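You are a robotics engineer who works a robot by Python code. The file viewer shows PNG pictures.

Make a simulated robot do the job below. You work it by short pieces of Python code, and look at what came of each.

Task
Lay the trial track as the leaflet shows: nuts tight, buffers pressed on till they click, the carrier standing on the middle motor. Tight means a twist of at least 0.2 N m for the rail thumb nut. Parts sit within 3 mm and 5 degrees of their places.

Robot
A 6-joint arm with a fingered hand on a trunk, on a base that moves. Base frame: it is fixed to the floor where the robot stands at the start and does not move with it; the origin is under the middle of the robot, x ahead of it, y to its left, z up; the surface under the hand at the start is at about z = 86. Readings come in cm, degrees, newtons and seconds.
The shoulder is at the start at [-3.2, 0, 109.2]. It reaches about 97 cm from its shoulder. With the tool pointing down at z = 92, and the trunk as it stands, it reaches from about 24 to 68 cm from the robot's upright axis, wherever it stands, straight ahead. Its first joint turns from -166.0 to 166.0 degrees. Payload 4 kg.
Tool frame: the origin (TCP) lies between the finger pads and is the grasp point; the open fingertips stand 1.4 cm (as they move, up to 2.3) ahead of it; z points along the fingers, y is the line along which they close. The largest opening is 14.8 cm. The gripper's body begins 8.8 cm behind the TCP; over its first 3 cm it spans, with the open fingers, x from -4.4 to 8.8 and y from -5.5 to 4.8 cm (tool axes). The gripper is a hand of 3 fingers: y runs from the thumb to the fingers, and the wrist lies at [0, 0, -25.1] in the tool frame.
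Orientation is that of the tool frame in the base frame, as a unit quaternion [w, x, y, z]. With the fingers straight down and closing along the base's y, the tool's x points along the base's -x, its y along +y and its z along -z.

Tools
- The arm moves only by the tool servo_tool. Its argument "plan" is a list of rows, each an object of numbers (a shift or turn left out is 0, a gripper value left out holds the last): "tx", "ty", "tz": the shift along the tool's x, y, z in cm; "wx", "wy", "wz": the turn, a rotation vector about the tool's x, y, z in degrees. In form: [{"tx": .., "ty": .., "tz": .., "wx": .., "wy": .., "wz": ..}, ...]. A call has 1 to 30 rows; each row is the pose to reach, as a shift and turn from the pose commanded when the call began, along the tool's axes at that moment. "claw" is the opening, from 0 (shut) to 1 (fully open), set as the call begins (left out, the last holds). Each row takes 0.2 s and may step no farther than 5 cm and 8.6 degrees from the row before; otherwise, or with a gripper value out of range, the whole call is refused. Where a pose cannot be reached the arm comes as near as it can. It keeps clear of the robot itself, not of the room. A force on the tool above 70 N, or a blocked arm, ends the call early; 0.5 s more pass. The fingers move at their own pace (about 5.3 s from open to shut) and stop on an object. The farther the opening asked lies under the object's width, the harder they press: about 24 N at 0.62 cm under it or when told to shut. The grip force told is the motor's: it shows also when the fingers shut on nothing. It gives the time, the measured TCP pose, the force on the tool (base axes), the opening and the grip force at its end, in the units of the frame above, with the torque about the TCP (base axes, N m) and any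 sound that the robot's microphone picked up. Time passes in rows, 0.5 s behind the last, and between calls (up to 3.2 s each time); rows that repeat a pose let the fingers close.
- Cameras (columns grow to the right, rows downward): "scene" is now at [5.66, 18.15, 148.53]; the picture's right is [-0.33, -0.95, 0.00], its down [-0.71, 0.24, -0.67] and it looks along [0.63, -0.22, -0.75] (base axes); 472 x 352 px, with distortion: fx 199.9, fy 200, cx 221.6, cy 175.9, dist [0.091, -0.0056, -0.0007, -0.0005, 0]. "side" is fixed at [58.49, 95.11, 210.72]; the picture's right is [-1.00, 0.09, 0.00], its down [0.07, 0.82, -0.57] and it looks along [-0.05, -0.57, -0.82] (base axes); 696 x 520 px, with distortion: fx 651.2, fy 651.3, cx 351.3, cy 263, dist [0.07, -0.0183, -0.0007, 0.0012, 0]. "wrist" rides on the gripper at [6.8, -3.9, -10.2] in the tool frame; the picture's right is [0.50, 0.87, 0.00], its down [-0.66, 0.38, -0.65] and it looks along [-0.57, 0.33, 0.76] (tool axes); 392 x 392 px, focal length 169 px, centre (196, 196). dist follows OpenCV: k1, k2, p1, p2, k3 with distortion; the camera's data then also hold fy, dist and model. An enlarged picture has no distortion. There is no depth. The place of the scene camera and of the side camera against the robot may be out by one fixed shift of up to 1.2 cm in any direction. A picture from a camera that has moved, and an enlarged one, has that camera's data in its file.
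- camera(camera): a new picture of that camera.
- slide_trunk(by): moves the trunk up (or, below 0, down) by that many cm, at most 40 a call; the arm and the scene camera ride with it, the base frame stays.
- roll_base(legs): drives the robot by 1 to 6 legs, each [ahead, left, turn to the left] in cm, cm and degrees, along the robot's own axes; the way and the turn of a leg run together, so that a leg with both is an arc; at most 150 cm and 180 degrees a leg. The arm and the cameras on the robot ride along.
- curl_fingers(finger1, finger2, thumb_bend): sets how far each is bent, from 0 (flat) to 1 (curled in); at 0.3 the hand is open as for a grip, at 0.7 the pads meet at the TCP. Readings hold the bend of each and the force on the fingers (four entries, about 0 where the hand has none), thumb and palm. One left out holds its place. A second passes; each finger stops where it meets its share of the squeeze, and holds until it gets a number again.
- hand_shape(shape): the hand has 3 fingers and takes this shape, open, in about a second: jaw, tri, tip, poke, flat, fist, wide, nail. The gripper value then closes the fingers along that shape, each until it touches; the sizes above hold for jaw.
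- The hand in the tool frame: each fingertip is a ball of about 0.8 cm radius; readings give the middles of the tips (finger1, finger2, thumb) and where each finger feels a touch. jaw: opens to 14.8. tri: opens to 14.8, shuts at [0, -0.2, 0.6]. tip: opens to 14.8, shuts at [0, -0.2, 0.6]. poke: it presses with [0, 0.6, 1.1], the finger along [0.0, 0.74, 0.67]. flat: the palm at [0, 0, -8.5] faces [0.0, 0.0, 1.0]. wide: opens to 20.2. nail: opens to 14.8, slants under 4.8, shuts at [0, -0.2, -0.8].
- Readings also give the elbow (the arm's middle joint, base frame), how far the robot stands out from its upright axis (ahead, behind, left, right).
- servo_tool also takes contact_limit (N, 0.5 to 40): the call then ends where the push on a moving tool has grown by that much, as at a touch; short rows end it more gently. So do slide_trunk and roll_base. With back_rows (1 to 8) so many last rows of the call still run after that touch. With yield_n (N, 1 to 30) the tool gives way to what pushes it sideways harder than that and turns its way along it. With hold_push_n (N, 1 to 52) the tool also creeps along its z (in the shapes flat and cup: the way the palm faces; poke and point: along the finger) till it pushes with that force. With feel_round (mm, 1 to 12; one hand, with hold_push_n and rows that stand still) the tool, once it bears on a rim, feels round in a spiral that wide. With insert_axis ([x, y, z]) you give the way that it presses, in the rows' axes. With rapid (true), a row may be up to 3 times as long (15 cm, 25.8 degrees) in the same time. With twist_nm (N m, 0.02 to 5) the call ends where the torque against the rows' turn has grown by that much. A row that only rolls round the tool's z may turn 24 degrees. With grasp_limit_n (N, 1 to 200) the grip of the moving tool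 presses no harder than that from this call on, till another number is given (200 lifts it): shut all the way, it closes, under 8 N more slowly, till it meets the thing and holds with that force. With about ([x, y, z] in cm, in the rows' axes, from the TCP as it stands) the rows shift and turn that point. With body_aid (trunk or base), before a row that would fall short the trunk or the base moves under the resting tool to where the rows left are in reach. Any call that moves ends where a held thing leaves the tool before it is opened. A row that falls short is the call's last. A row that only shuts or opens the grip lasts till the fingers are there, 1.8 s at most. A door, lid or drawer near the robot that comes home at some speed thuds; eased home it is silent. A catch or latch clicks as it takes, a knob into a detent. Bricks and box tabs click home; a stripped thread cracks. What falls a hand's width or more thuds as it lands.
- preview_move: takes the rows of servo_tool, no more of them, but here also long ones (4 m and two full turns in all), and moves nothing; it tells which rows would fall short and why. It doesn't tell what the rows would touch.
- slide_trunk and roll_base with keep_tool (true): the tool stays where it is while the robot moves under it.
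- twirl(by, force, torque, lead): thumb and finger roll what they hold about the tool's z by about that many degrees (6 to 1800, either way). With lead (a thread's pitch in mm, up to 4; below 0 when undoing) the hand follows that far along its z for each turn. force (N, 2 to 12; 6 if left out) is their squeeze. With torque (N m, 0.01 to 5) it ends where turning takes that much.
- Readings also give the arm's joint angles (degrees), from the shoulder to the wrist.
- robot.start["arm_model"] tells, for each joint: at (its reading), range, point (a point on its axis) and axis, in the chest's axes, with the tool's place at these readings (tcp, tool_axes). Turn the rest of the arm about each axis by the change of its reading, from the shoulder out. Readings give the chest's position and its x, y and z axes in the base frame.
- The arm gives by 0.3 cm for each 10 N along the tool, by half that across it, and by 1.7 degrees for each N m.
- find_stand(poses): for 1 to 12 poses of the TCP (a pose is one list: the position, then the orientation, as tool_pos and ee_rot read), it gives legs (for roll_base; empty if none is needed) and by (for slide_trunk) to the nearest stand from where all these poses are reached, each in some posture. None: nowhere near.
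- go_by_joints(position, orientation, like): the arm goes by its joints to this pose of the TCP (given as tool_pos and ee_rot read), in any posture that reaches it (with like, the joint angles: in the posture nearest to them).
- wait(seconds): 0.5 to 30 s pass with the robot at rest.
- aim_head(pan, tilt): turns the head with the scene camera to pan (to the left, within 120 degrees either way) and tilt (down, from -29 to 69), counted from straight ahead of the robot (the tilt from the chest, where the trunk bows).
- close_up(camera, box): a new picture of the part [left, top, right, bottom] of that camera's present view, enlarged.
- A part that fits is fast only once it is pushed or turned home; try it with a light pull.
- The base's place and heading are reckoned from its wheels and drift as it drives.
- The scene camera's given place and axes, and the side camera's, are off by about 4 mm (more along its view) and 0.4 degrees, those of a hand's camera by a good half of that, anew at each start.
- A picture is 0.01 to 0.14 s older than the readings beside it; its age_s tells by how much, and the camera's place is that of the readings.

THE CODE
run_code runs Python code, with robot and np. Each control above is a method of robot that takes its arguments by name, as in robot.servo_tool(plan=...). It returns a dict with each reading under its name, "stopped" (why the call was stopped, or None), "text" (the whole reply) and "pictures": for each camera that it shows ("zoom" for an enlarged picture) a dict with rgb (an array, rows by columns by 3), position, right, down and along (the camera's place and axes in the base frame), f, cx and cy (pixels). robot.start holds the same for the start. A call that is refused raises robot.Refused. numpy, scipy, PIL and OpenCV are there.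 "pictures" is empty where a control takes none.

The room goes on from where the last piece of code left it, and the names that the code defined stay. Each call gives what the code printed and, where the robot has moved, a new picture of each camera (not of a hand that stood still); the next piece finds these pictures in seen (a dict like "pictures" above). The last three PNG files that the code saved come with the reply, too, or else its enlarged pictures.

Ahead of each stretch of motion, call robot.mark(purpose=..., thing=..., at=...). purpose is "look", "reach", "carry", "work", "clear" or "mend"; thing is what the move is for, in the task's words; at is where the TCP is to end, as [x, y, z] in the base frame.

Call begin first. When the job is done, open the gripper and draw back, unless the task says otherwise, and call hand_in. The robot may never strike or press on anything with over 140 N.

Request:
begin()

```text
The code runs in /workdir/runs/start0.
time_s: 0.0
tool_pos: [41.21, -11.2, 114.26]
ee_rot: [0.0, 0.0, 1.0, 0.0]
wrist_force: [0.4, 0.7, 0.4]
wrist_torque: [0.03, 0.02, 0.01]
width: 14.79
grasp_force: 0.1
shape: jaw
bend: [0.3, 0.3, 0.3]
finger forces: [0.0, 0.0, 0.0, 0.0, 0.1, 0.0]
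fingertips: [[7.09, 4.09, 0.69], [-7.11, 4.09, 0.6], [-0.02, -8.24, 0.61]]
joint angles: [15.9, 3.2, 0.0, 93.9, 2.6, 74.1, -106.4]
elbow: [8.4, -1.41, 144.95]
trunk travel left (down, up): [-24.4, 7.3]
robot x, y, heading: [-0.08, 0.19, 0.1]
stands out: [49.5, 29.5, 35.4, 26.0]
chest position: [-6.19, 0.02, 109.71]
chest axes: [[0.9874, 0.0, -0.158], [0.0, 1.0, 0.0], [0.158, 0.0, 0.9874]]
head pan, tilt: [-19.0, 48.2]
at 0 s; pictures: scene, wrist, side
```

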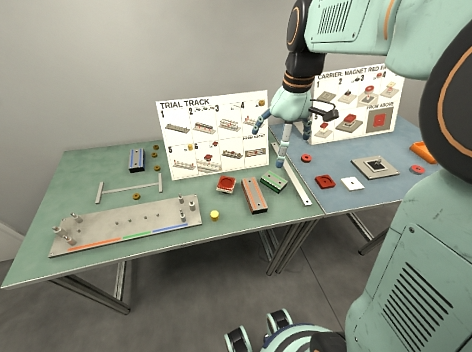

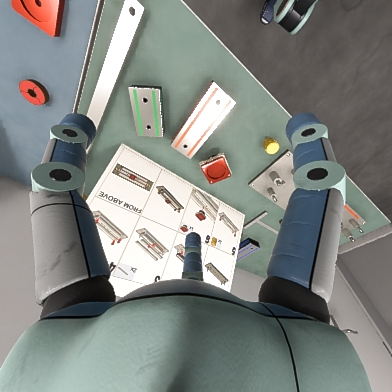

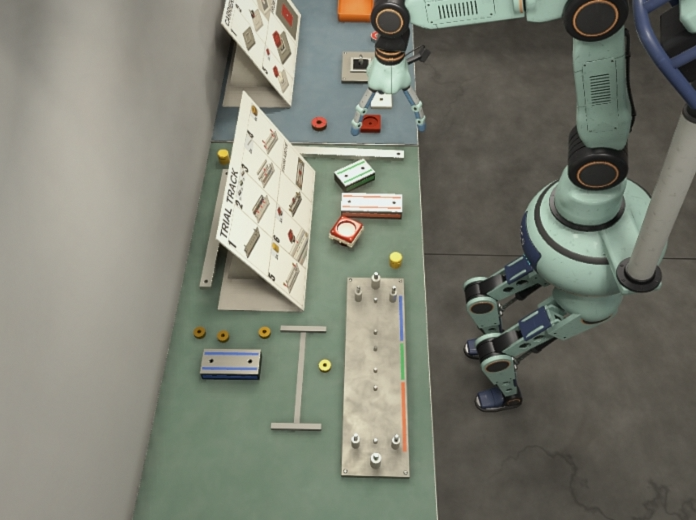

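```python
from PIL import Image
import cv2
print(robot.start.keys())
def save(p,name,scale=1):
    im=Image.fromarray(p['rgb'])
    if scale!=1: im=im.resize((int(im.width*scale),int(im.height*scale)),Image.LANCZOS)
    im.save(name)
r=robot.close_up(camera='scene',box=[150,85,275,185])
z=r['pictures']['zoom']; print({k:v for k,v in z.items() if k!='rgb'}, z['rgb'].shape)
save(z,'a.png')
print(r['text'])
print(robot.start['arm_model'])
```

```text
dict_keys(['stopped', 'text', 'time_s', 'tool_pos', 'ee_rot', 'wrist_force', 'wrist_torque', 'width', 'grasp_force', 'shape', 'bend', 'finger forces', 'fingertips', 'joint angles', 'elbow', 'trunk travel left (down, up)', 'robot x, y, heading', 'stands out', 'chest position', 'chest axes', 'head pan, tilt', 'pictures', 'arm_model'])
{'position': array([  5.66,  18.15, 148.53]), 'right': array([-0.3261, -0.9453,  0.    ]), 'down': array([-0.7051,  0.2432, -0.666 ]), 'along': array([ 0.6296, -0.2172, -0.7459]), 'f': 714.0, 'cx': 267.4, 'cy': 318.3, 'age_s': 0.019} (351, 472, 3)
3.57 times; it has an f, cx and cy of its own
{'at': [15.92, 3.19, 0.0, 93.93, 2.58, 74.15, -106.44], 'range': [[-164.0, 164.0], [-84.0, 118.0], [0.0, 0.0], [2.0, 147.0], [-164.0, 164.0], [-115.0, 115.0], [-172.0, 172.0]], 'point': [[3.0, 0.0, -16.75], [3.0, 0.0, 0.0], [3.6, -0.17, 11.21], [8.65, -1.61, 37.17], [19.66, -4.75, 39.57], [42.09, -11.15, 36.66], [43.19, -11.15, 29.75]], 'axis': [[0.0, 0.0, -1.0], [0.2742, 0.9617, 0.0], [0.0, 0.0, 0.0], [0.2742, 0.9617, 0.0], [0.9542, -0.2721, -0.1239], [0.2793, 0.9592, 0.0447], [0.158, 0.0, -0.9874]], 'slides': [False, False, False, False, False, False, False], 'tcp': [46.05, -11.15, 11.91], 'tool_axes': [[-0.9874, -0.0001, -0.158], [-0.0001, 1.0, 0.0], [0.158, 0.0, -0.9874]]}
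at 0 s; pictures: a.png
```

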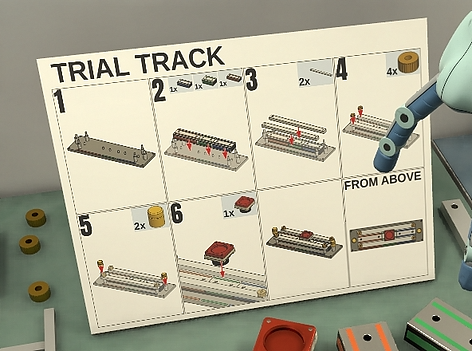

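```python
def zoom(cam,box,name=None,scale=2):
    r=robot.close_up(camera=cam,box=box)
    z=r['pictures']['zoom']
    if name: save(z,name,scale)
    return z
z1=zoom('scene',[158,100,220,146],'a.png')
z2=zoom('scene',[208,95,270,141],'b.png')
z3=zoom('scene',[162,133,224,179],'c.png')
```

```text
at 0 s; pictures: a.png, b.png, c.png
```

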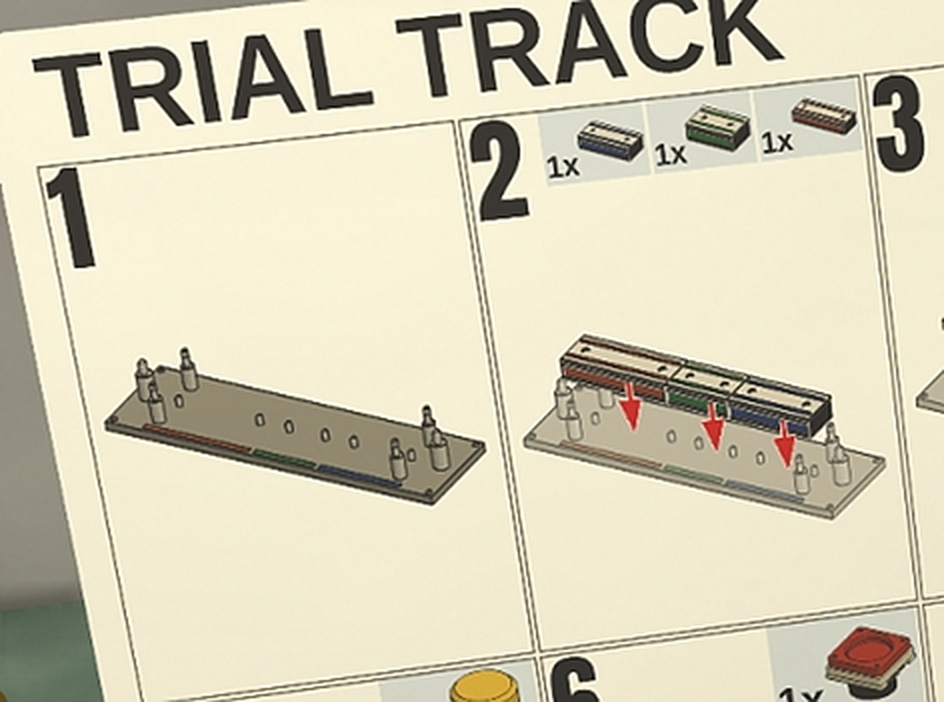

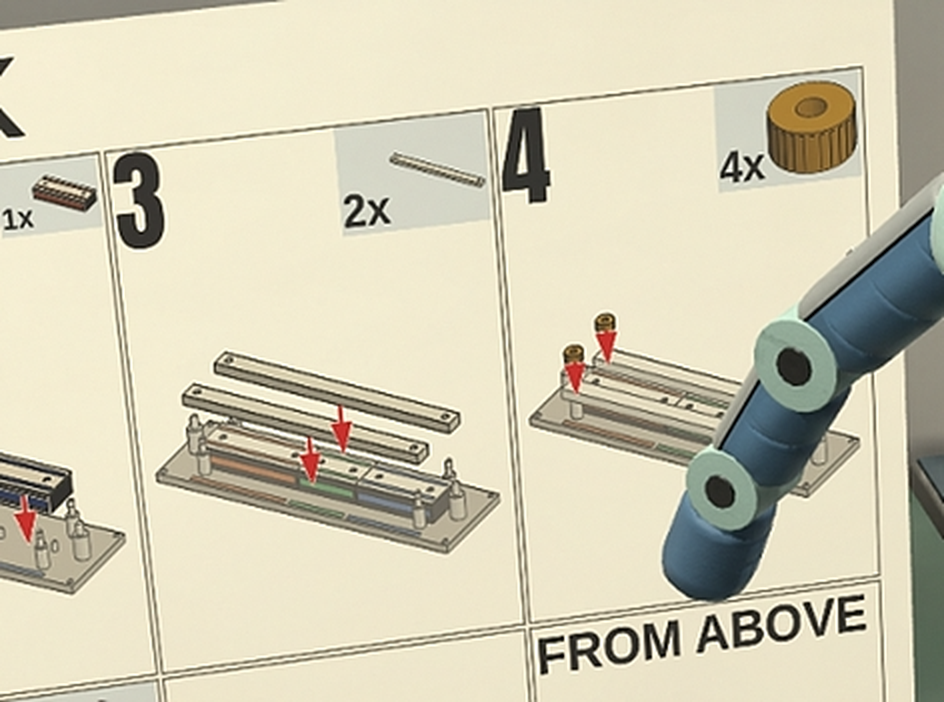

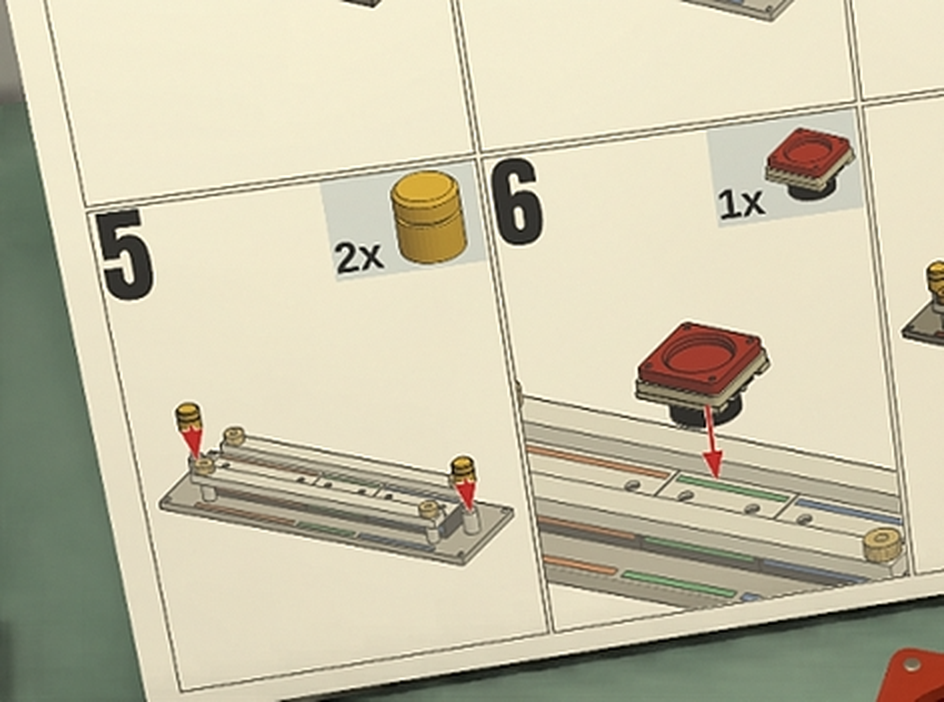

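```python
z1=zoom('scene',[215,132,270,172],'a.png')
z2=zoom('wrist',[85,140,185,240],'b.png')
z3=zoom('wrist',[155,175,255,275],'c.png')
```

```text
at 0 s; pictures: a.png, b.png, c.png
```

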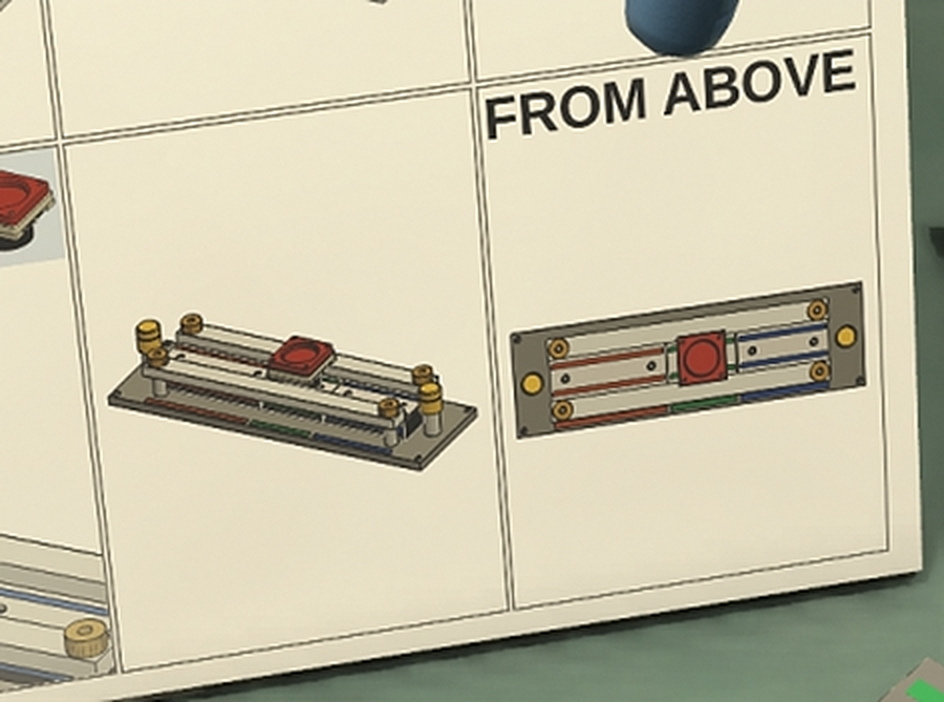

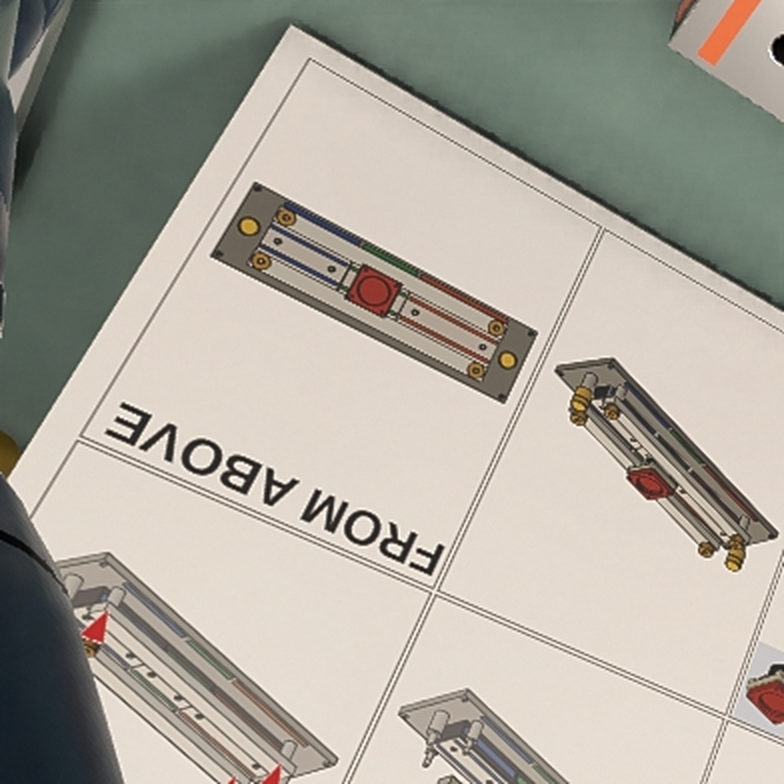

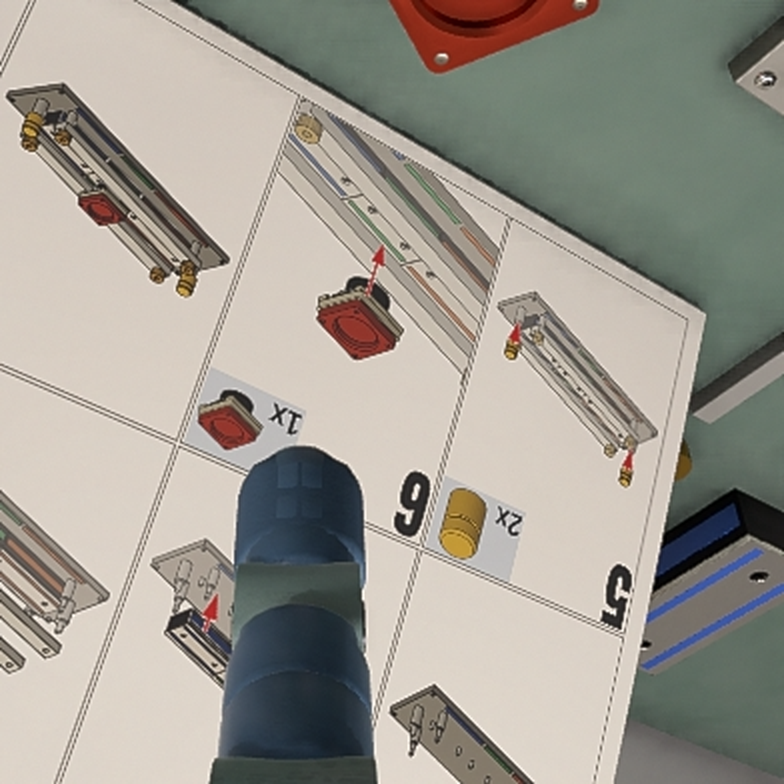

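```python
S1=zoom('side',[180,130,440,325],'a.png',1.6)
S2=zoom('side',[180,300,440,495],'b.png',1.6)
S3=zoom('side',[190,0,450,195],'c.png',1.6)
```

```text
at 0 s; pictures: a.png, b.png, c.png
```

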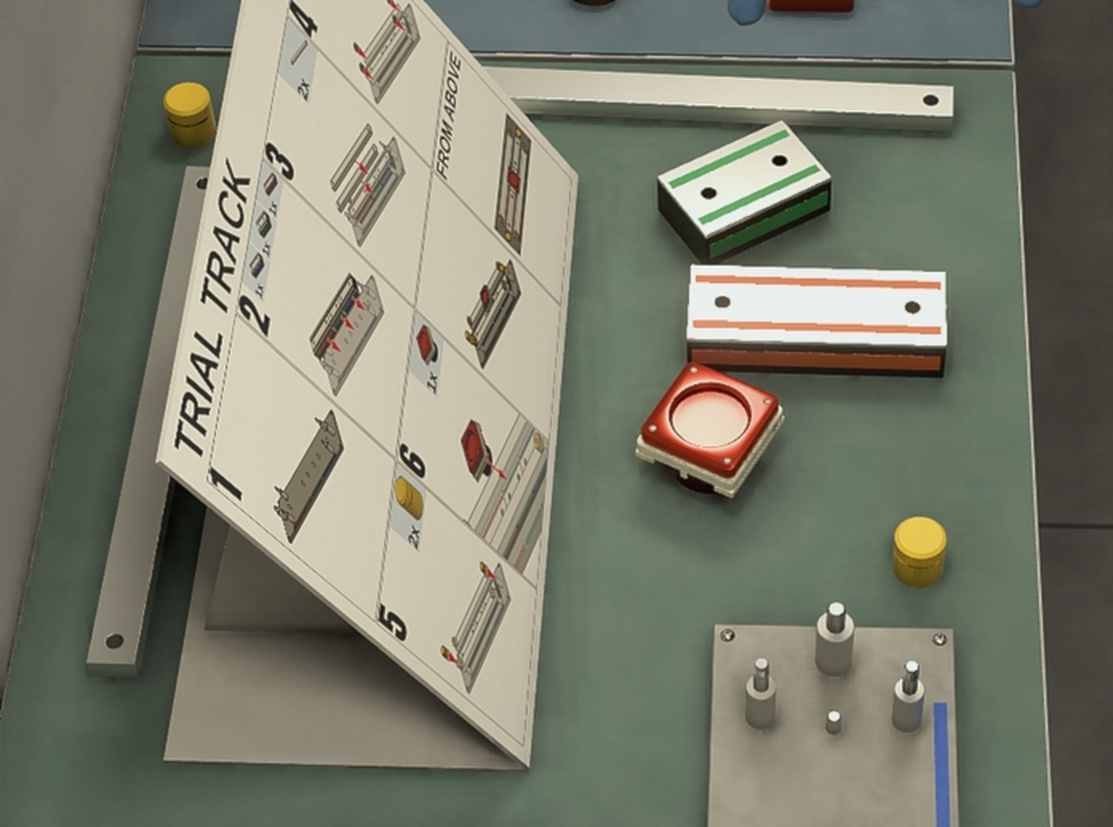

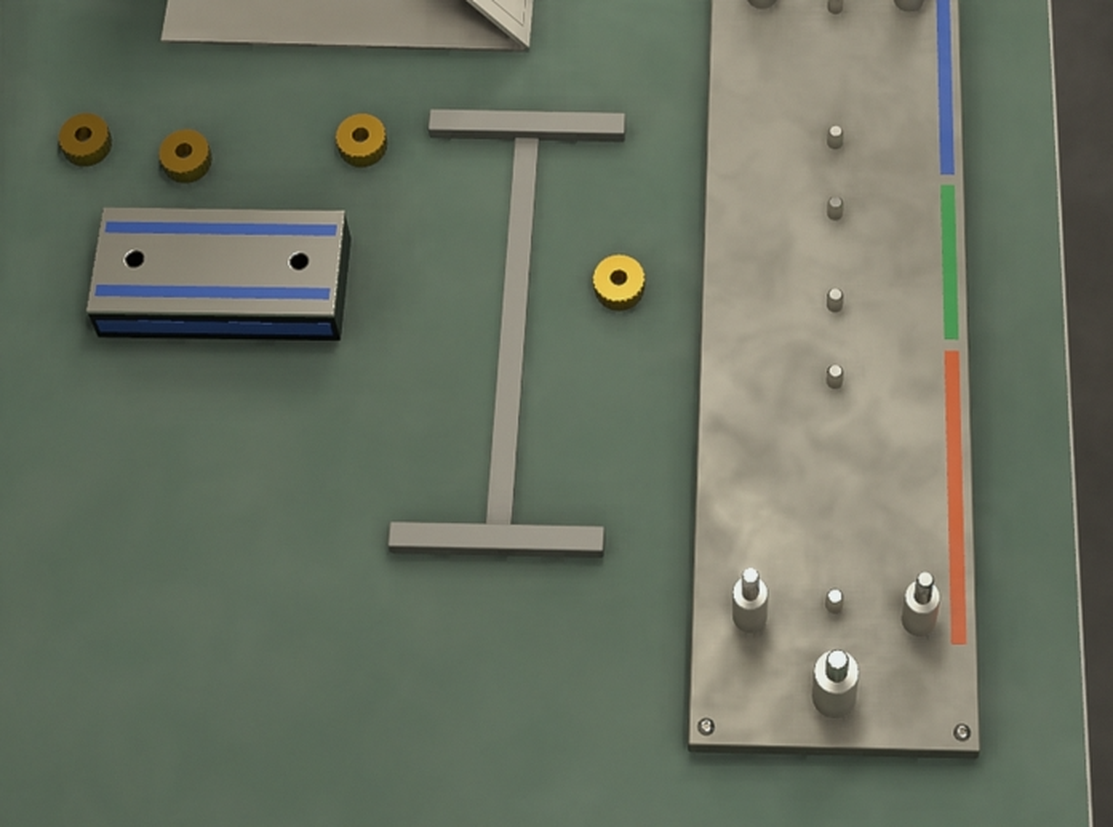

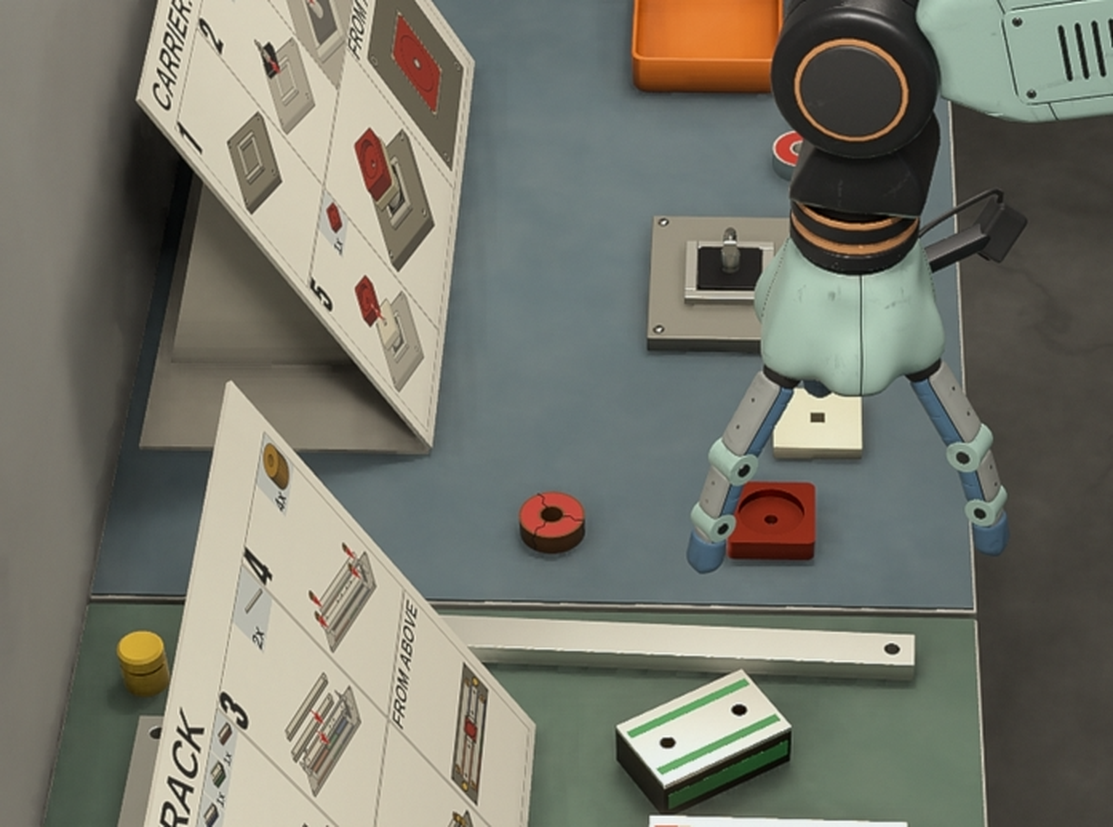

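```python
C1=zoom('scene',[40,180,160,270],'a.png',2)
C2=zoom('scene',[85,135,205,225],'b.png',2)
C3=zoom('scene',[200,145,320,235],'c.png',2)
```

```text
at 0 s; pictures: a.png, b.png, c.png
```

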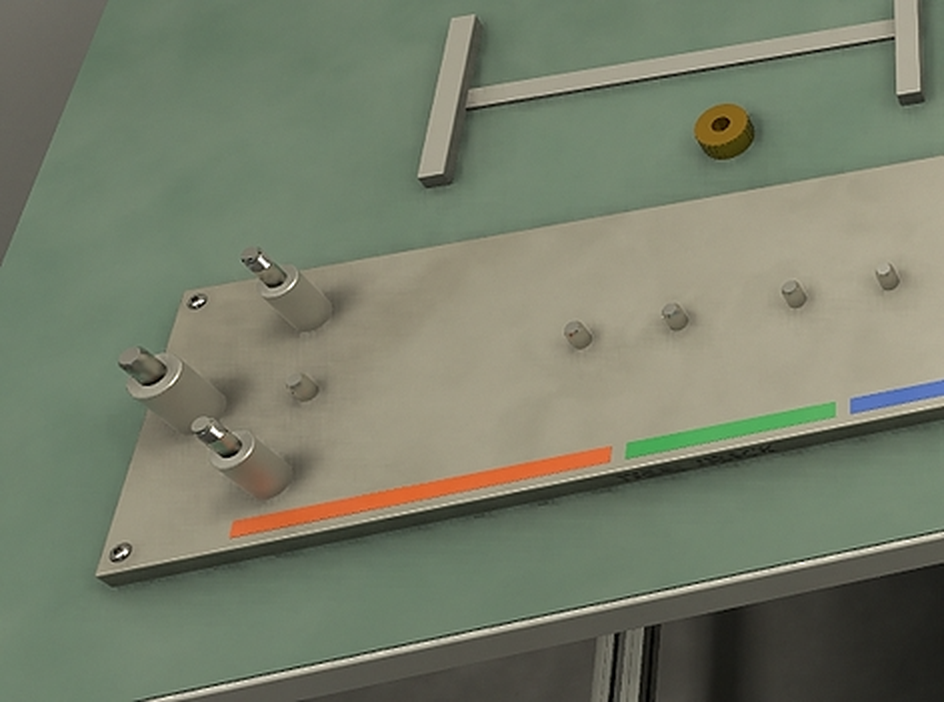

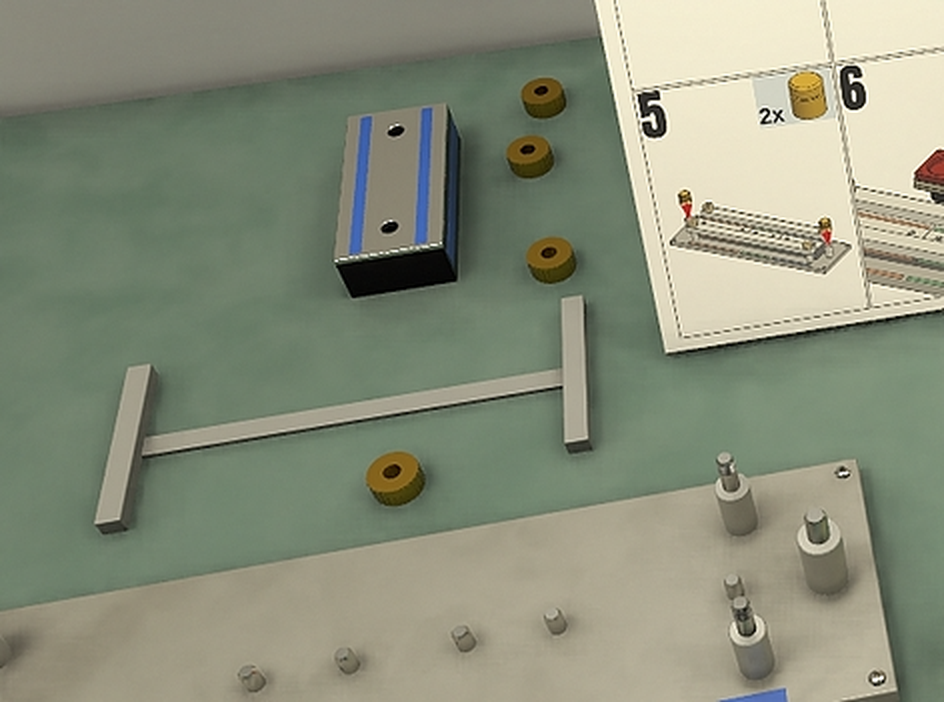

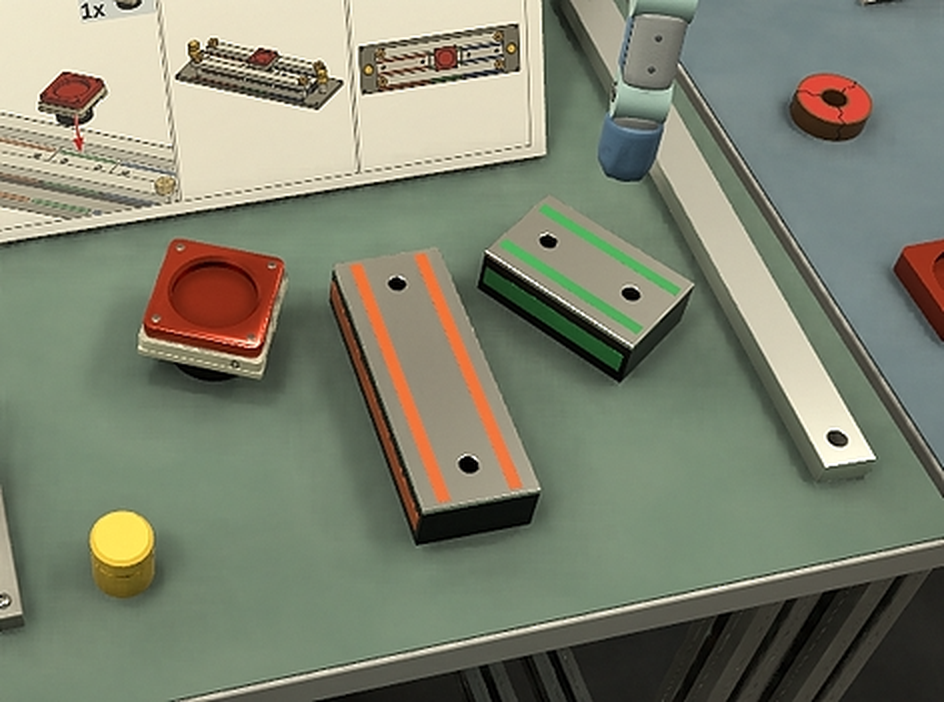

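```python
def ray(p,u,v,s=1):
    # u,v in saved picture scaled by s
    u=(u+0.5)/s-0.5; v=(v+0.5)/s-0.5
    d=np.array(p['along'])+np.array(p['right'])*(u-p['cx'])/p['f']+np.array(p['down'])*(v-p['cy'])/p.get('fy',p['f'])
    return np.array(p['position'],float), d/np.linalg.norm(d)
def tri(*rays):
    A=np.zeros((3,3));b=np.zeros(3)
    for o,d in rays:
        M=np.eye(3)-np.outer(d,d);A+=M;b+=M@o
    x=np.linalg.solve(A,b)
    res=[np.linalg.norm((np.eye(3)-np.outer(d,d))@(x-o)) for o,d in rays]
    return x,res
def onz(r,z):
    o,d=r; return o+d*(z-o[2])/d[2]
def proj(p,X,s=1):
    d=np.array(X,float)-p['position']
    z=d@p['along']
    u=p['cx']+p['f']*(d@p['right'])/z; v=p['cy']+p.get('fy',p['f'])*(d@p['down'])/z
    return np.array([(u+0.5)*s-0.5,(v+0.5)*s-0.5])
np.set_printoptions(precision=2,suppress=True,linewidth=160)
pts={
'or h1':((S1,722,301,1.6),(C3,397,283,2)),
'or h2':((S1,912,307,1.6),(C3,468,464,2)),
'gr h1':((S1,709,192,1.6),(C3,548,240,2)),
'gr h2':((S1,779,160,1.6),(C3,631,293,2)),
'rail1 h':((S1,930,100,1.6),(C3,837,438,2)),
'buf1':((S1,920,537,1.6),(C3,122,537,2)),
'bl h1':((S2,134,259,1.6),(C2,395,130,2)),
'bl h2':((S2,299,261,1.6),(C2,389,226,2)),
'n1':((S2,83,134,1.6),(C2,541,90,2)),
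'n2':((S2,183,150,1.6),(C2,528,149,2)),
'n3':((S2,360,134,1.6),(C2,549,253,2)),
'n4':((S2,618,277,1.6),(C2,392,471,2)),
'stud far R':((S1,762,664,1.6),(C2,724,459,2)),
'stud near R':((S1,912,666,1.6),(C2,740,603,2)),
'bpost R':((S1,837,609,1.6),(C2,816,516,2)),
'pin1':((S1,834,716,1.6),(C2,733,580,2)),
'pin2':((S2,836,131,1.6),(C2,553,613,2)),
'pin3':((S2,835,202,1.6),(C2,461,631,2)),
'pin4':((S2,835,294,1.6),(C2,344,653,2)),
'pin5':((S2,835,371,1.6),(C2,248,671,2)),
'pin6':((S2,835,596,1.6),(C1,296,380,2)),
'stud far L':((S2,750,575,1.6),(C1,251,254,2)),
'stud near L':((S2,925,579,1.6),(C1,203,425,2)),
'bpost L':((S2,837,659,1.6),(C1,132,356,2)),
'plate c nearL':((S2,978,751,1.6),(C1,97,574,2)),
'plate c farL':((S2,689,744,1.6),(C1,185,290,2)),
'plate c farR':((S1,715,625,1.6),(C2,856,460,2)),
'leaf bl':((S1,529,766,1.6),(C2,666,352,2)),
'leaf br':((S1,578,175,1.6),(C3,547,155,2)),
}
P={}
for k,v in pts.items():
    x,res=tri(*[ray(*a) for a in v]); P[k]=x; print(k,x,np.array(res))
for k in ['S1','C1']: print({a:b for a,b in globals()[k].items() if a!='rgb'})
print({a:b for a,b in robot.start['pictures']['wrist'].items() if a!='rgb'})
```

```text
or h1 [49.92 -8.65 88.81] [0.02 0.02]
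or h2 [39.07 -7.26 88.77] [0.01 0.01]
gr h1 [ 49.97 -17.07  88.9 ] [0.02 0.02]
gr h2 [ 45.56 -19.36  88.79] [0. 0.]
rail1 h [ 35.62 -25.04  87.19] [0.01 0.01]
buf1 [40.66  8.71 88.53] [0.06 0.06]
bl h1 [82.06 31.7  88.72] [0.12 0.12]
bl h2 [74.11 32.49 88.71] [0.12 0.12]
n1 [85.21 23.52 86.96] [0.12 0.12]
n2 [80.15 24.87 86.9 ] [0.1 0.1]
n3 [71.25 24.74 86.86] [0.07 0.07]
n4 [58.79 33.79 86.82] [0.1 0.1]
stud far R [50.21 18.37 91.98] [0.06 0.06]
stud near R [42.6  19.18 92.01] [0.06 0.06]
bpost R [46.   15.18 91.76] [0.06 0.06]
pin1 [46.51 19.32 87.99] [0.07 0.07]
pin2 [47.39 27.24 87.96] [0.12 0.12]
pin3 [47.86 31.19 87.88] [0.1 0.1]
pin4 [48.41 36.12 87.85] [0.12 0.12]
pin5 [48.86 40.09 87.83] [0.13 0.13]
pin6 [50.06 51.   87.8 ] [0.14 0.14]
stud far L [53.94 51.17 91.79] [0.11 0.11]
stud near L [46.3  52.01 91.73] [0.12 0.12]
bpost L [50.53 55.15 91.57] [0.13 0.13]
plate c nearL [44.47 58.11 86.57] [0.17 0.17]
plate c farL [57.18 56.7  86.67] [0.17 0.17]
plate c farR [52.13 12.31 86.8 ] [0.06 0.06]
leaf bl [62.54 19.92 86.29] [0.08 0.08]
leaf br [ 57.61 -21.56  86.3 ] [0.03 0.03]
{'position': array([ 58.49,  95.11, 210.72]), 'right': array([-1.  ,  0.09,  0.  ]), 'down': array([ 0.07,  0.82, -0.57]), 'along': array([-0.05, -0.57, -0.82]), 'f': 1731.8, 'cx': 457.1, 'cy': 352.4, 'age_s': 0.024}
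{'position': array([  5.66,  18.15, 148.53]), 'right': array([-0.33, -0.95,  0.  ]), 'down': array([-0.71,  0.24, -0.67]), 'along': array([ 0.63, -0.22, -0.75]), 'f': 798.9, 'cx': 696.7, 'cy': -15.7, 'age_s': 0.019}
{'position': array([ 34.3 , -15.11, 124.38]), 'right': array([-0.5 ,  0.87,  0.  ]), 'down': array([0.66, 0.38, 0.65]), 'along': array([ 0.57,  0.33, -0.76]), 'f': 168.7, 'cx': 196.0, 'cy': 196.0, 'age_s': 0.025}
at 0 s; pictures: none, as the robot has not moved
```

```python
W1=zoom('wrist',[120,70,240,190],'a.png',2.4)
W2=zoom('wrist',[235,120,325,210],'b.png',2.4)
W3=zoom('wrist',[70,0,190,120],'c.png',2.4)
```

```text
at 0 s; pictures: a.png, b.png, c.png
```

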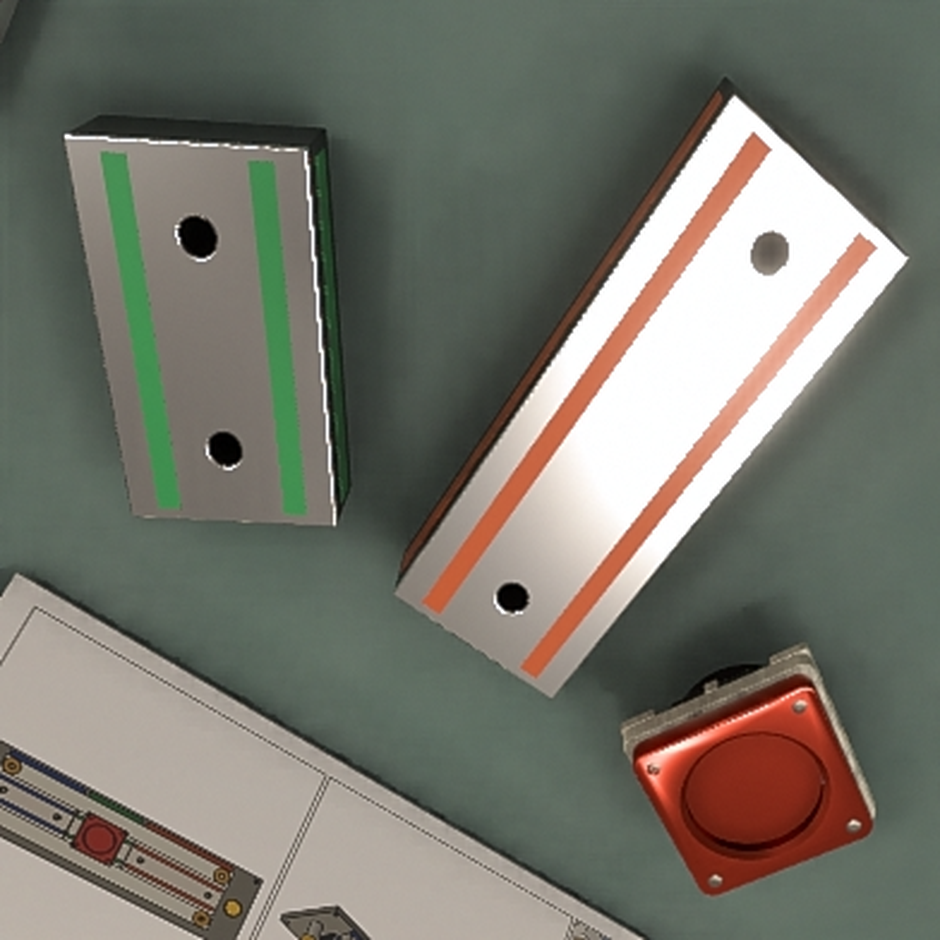

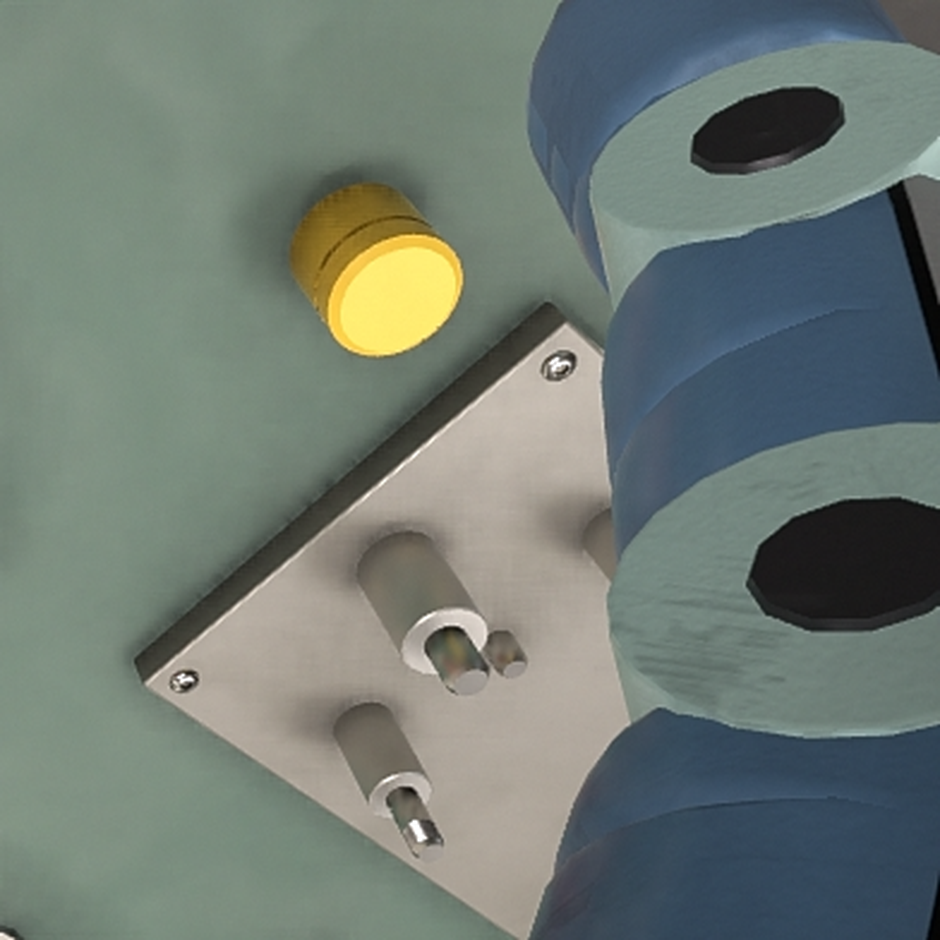

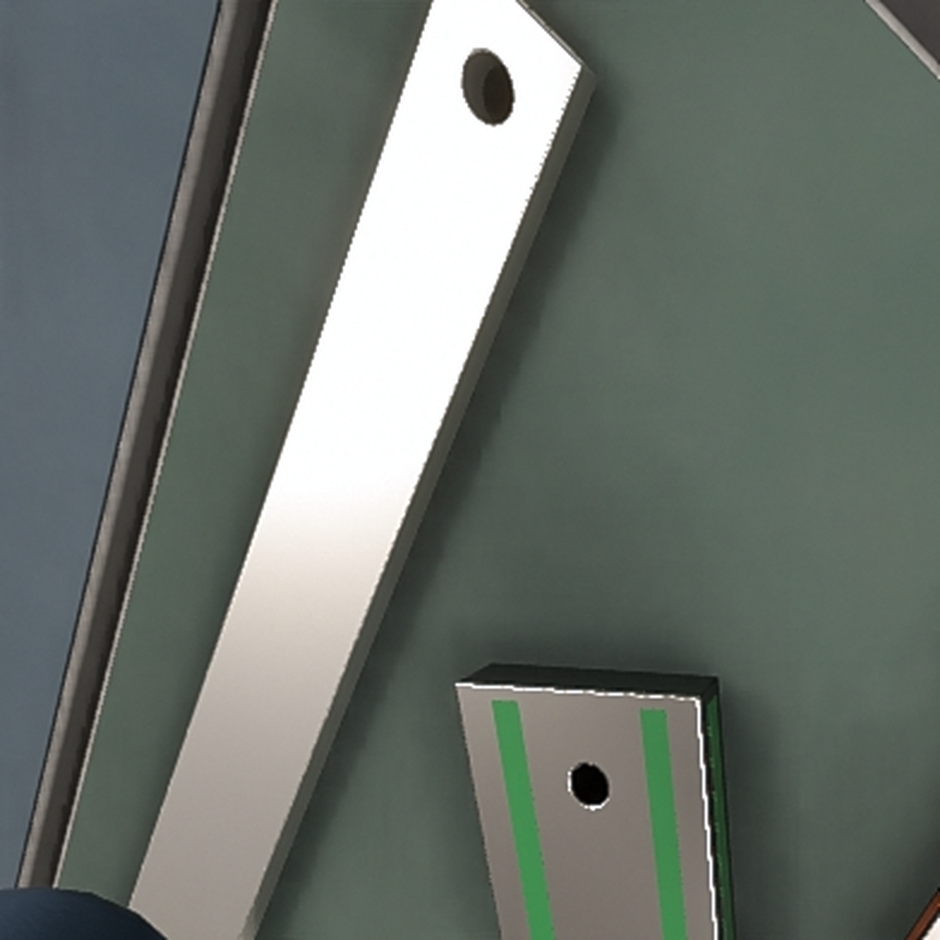

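```python
S4=zoom('side',[190,125,306,212],'a.png',1.6)
S5=zoom('side',[180,225,296,312],'b.png',1.6)
S6=zoom('side',[310,210,426,297],'c.png',1.6)
```

```text
at 0 s; pictures: a.png, b.png, c.png
```

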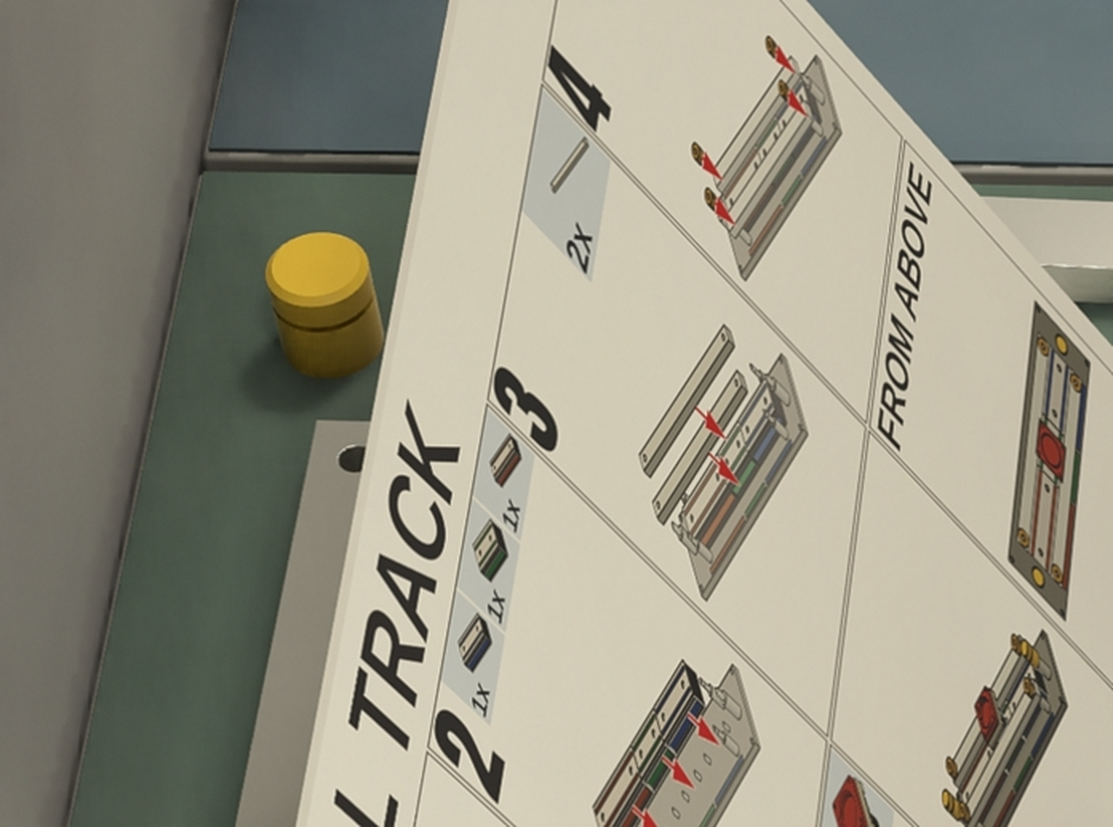

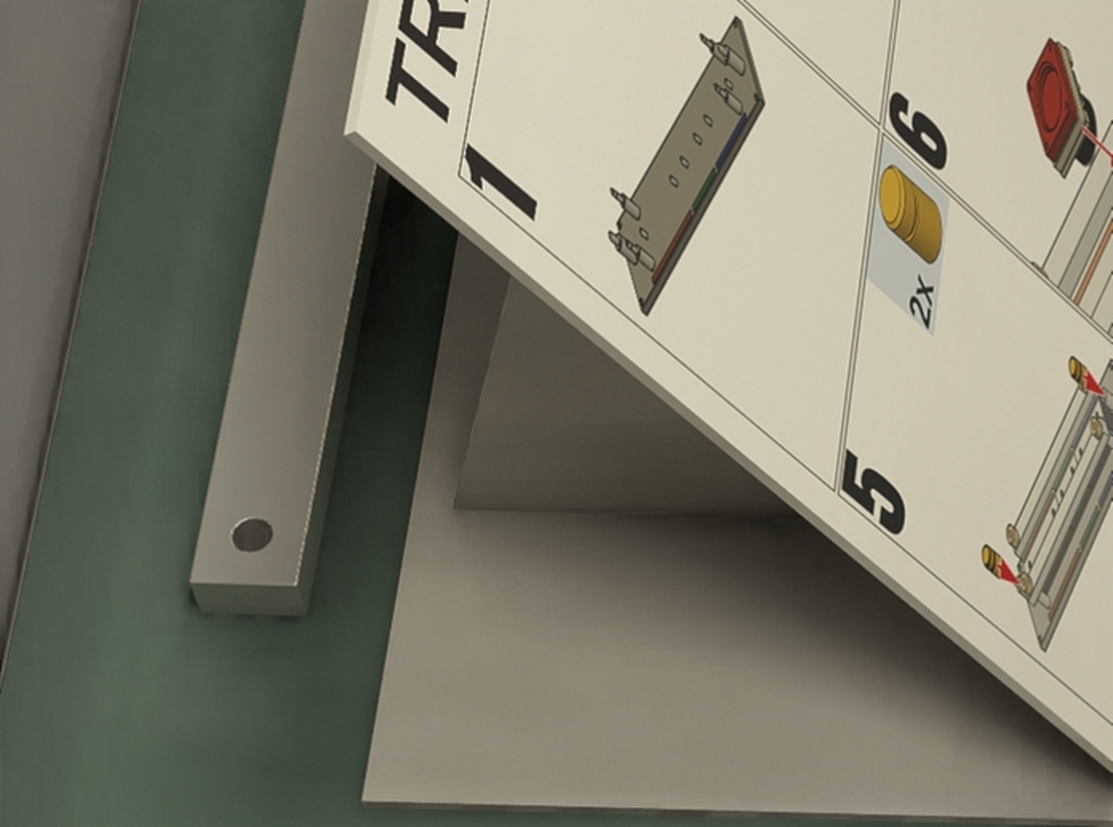

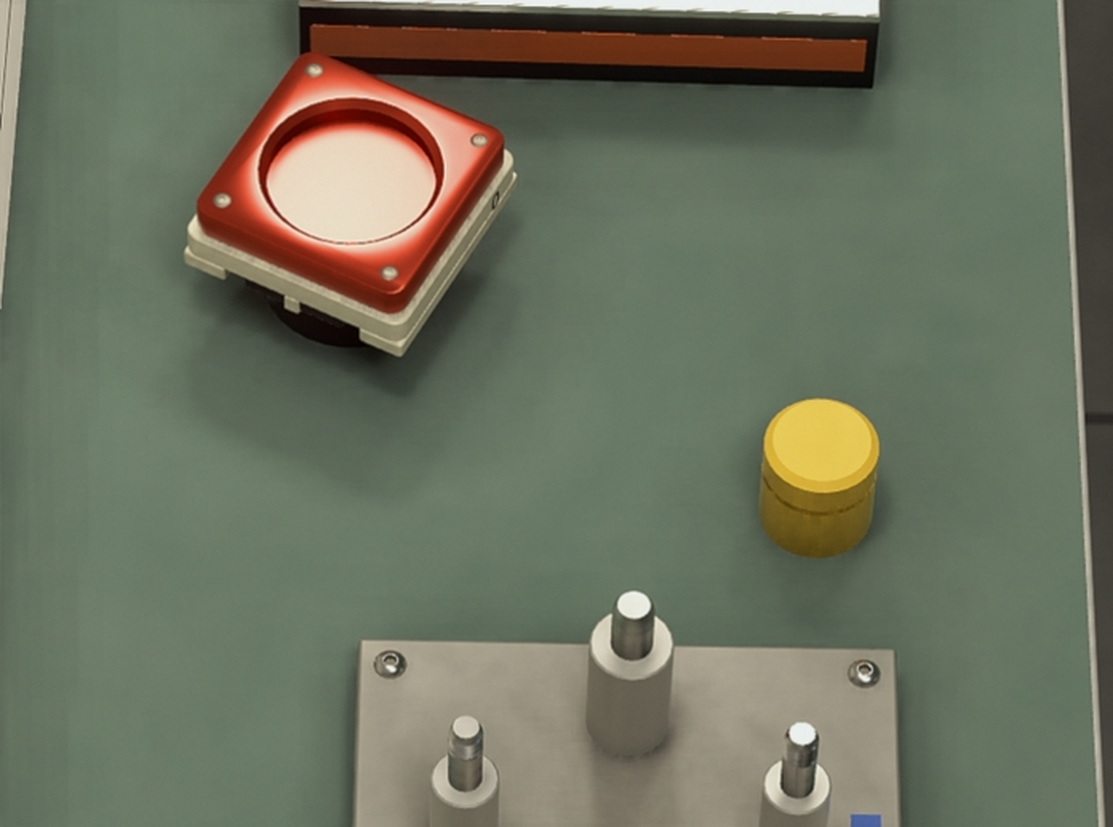

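```python
L0=zoom('scene',[150,85,275,185])
print('leaf top left',tri(ray(S5,356,131,1.6),ray(L0,37,60,1)))
print('leaf top right via side', [onz(ray(S3,232,381,1.6),z) for z in (108,110,112)])
print('rail2 hole L',onz(ray(S5,252,535,1.6),87.1),'hole R',onz(ray(S4,354,458,1.6),87.2))
print('rail2 corners',onz(ray(S5,191,582,1.6),87.1),onz(ray(S5,298,585,1.6),87.1), onz(ray(S4,316,421,1.6),87.2))
print('buf2',onz(ray(S4,319,264,1.6),88.65))
print('stand foot',onz(ray(S5,362,800,1.6),86.1),onz(ray(S5,457,238,1.6),86.1),onz(ray(S5,455,509,1.6),86.1))
print('table back',onz(ray(S5,136,0,1.6),86),onz(ray(S5,0,690,1.6),86),onz(ray(S4,200,175,1.6),86))
print('table front',onz(ray(S1,1014,66,1.6),86),onz(ray(S1,1052,820,1.6),86),onz(ray(S2,1092,820,1.6),86))
wp={'or h1':(W1,512,597,2.4),'or h2':(W1,770,253,2.4),'gr h1':(W1,224,449,2.4),'gr h2':(W1,197,237,2.4),'rail1 h':(W3,488,86,2.4),'buf1':(W2,397,300,2.4),'bpost R':(W2,471,681,2.4),'stud far R':(W2,429,852,2.4),'pin1':(W2,513,669,2.4),'plate c farR':(W2,146,684,2.4),'leaf br':(W1,17,574,2.4)}
for k,v in wp.items():
    o,d=ray(*v); x=P[k]; e=o+d*((x-o)@d)-x
    print(k,x,'err',e,'on z',onz((o,d),x[2])-x)
# carrier
for a,b in [((S6,314,71,1.6),(C3,272,266,2)),((S6,479,141,1.6),(C3,256,339,2)),((S6,389,273,1.6),(C3,155,318,2)),((S6,222,201,1.6),(C3,179,248,2))]:
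    print('carrier screw',tri(ray(*a),ray(*b)))
for a,b in [((S1,691,265,1.6),(C3,437,248,2)),((S1,946,272,1.6),(C3,540,491,2)),((S1,946,346,1.6),(C3,420,514,2)),((S1,688,340,1.6),(C3,334,266,2))]:
    print('orange corner',tri(ray(*a),ray(*b)))
print('orange bottom',tri(ray(S1,943,377,1.6),ray(C3,416,545,2)))
```

```text
leaf top left (array([ 77.35,  18.16, 111.94]), [np.float64(0.03133608370611173), np.float64(0.031336083706088654)])
leaf top right via side [array([ 72.95, -28.26, 108.  ]), array([ 72.67, -25.86, 110.  ]), array([ 72.39, -23.46, 112.  ])]
rail2 hole L [84.18 10.83 87.1 ] hole R [ 80.15 -21.99  87.2 ]
rail2 corners [85.57 12.06 87.1 ] [83.04 12.36 87.1 ] [ 81.21 -23.44  87.2 ]
buf2 [ 81.   -27.88  88.65]
stand foot [81.53 17.86 86.1 ] [79.65  1.67 86.1 ] [79.53  9.82 86.1 ]
table back [88.02 -6.73 86.  ] [90.19 13.99 86.  ] [ 84.91 -34.33  86.  ]
table front [ 29.75 -28.69  86.  ] [35.75 25.44 86.  ] [39.71 61.47 86.  ]
or h1 [49.92 -8.65 88.81] err [-0.43 -0.48 -0.26] on z [-0.54 -0.52  0.  ]
or h2 [39.07 -7.26 88.77] err [-0.47 -0.53 -0.16] on z [-0.49 -0.56  0.  ]
gr h1 [ 49.97 -17.07  88.9 ] err [-0.42 -0.56 -0.14] on z [-0.48 -0.55  0.  ]
gr h2 [ 45.56 -19.36  88.79] err [-0.42 -0.5  -0.06] on z [-0.44 -0.5   0.  ]
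rail1 h [ 35.62 -25.04  87.19] err [-0.46 -0.55  0.14] on z [-0.46 -0.59  0.  ]
buf1 [40.66  8.71 88.53] err [-0.48 -0.23 -0.23] on z [-0.52 -0.38  0.  ]
bpost R [46.   15.18 91.76] err [-0.43 -0.13 -0.27] on z [-0.52 -0.38  0.  ]
stud far R [50.21 18.37 91.98] err [-0.36 -0.16 -0.34] on z [-0.52 -0.51  0.  ]
pin1 [46.51 19.32 87.99] err [-0.45 -0.16 -0.29] on z [-0.54 -0.43  0.  ]
plate c farR [52.13 12.31 86.8 ] err [-0.4  -0.17 -0.31] on z [-0.54 -0.39  0.  ]
leaf br [ 57.61 -21.56  86.3 ] err [-0.33 -0.38 -0.13] on z [-0.41 -0.36  0.  ]
carrier screw (array([52.02, -2.71, 90.01]), [np.float64(0.03951201055168846), np.float64(0.039512010551673374)])
carrier screw (array([48.12, -0.36, 89.79]), [np.float64(0.09040698242248678), np.float64(0.09040698242248783)])
carrier screw (array([50.71,  3.81, 90.08]), [np.float64(0.052490160105055174), np.float64(0.05249016010505847)])
carrier screw (array([54.61,  1.23, 90.05]), [np.float64(0.03015192428602135), np.float64(0.03015192428600803)])
orange corner (array([ 51.47, -11.59,  88.72]), [np.float64(0.00020956130503697933), np.float64(0.00020956130505631979)])
orange corner (array([36.75, -9.71, 88.75]), [np.float64(0.019044757890123516), np.float64(0.019044757890112236)])
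orange corner (array([37.47, -4.18, 88.71]), [np.float64(0.058922365060708734), np.float64(0.05892236506071349)])
orange corner (array([52.1 , -6.15, 88.59]), [np.float64(0.06557066087032999), np.float64(0.06557066087032072)])
orange bottom (array([37.48, -4.3 , 85.86]), [np.float64(0.017863435964787042), np.float64(0.017863435964795383)])
at 0 s; pictures: 021_zoom.png
```

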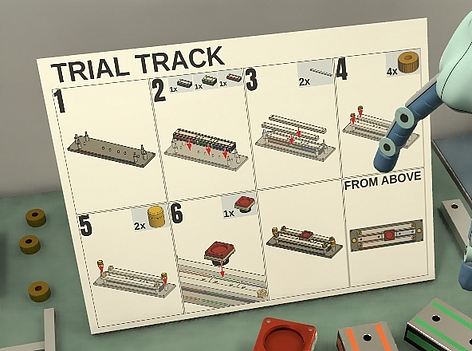

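```python
A1=zoom('scene',[0,150,236,326],'a.png',2)
A2=zoom('side',[400,0,696,440],'b.png',1.8)
A3=zoom('scene',[180,180,410,352],'c.png',2)
```

```text
at 0 s; pictures: a.png, b.png, c.png
```

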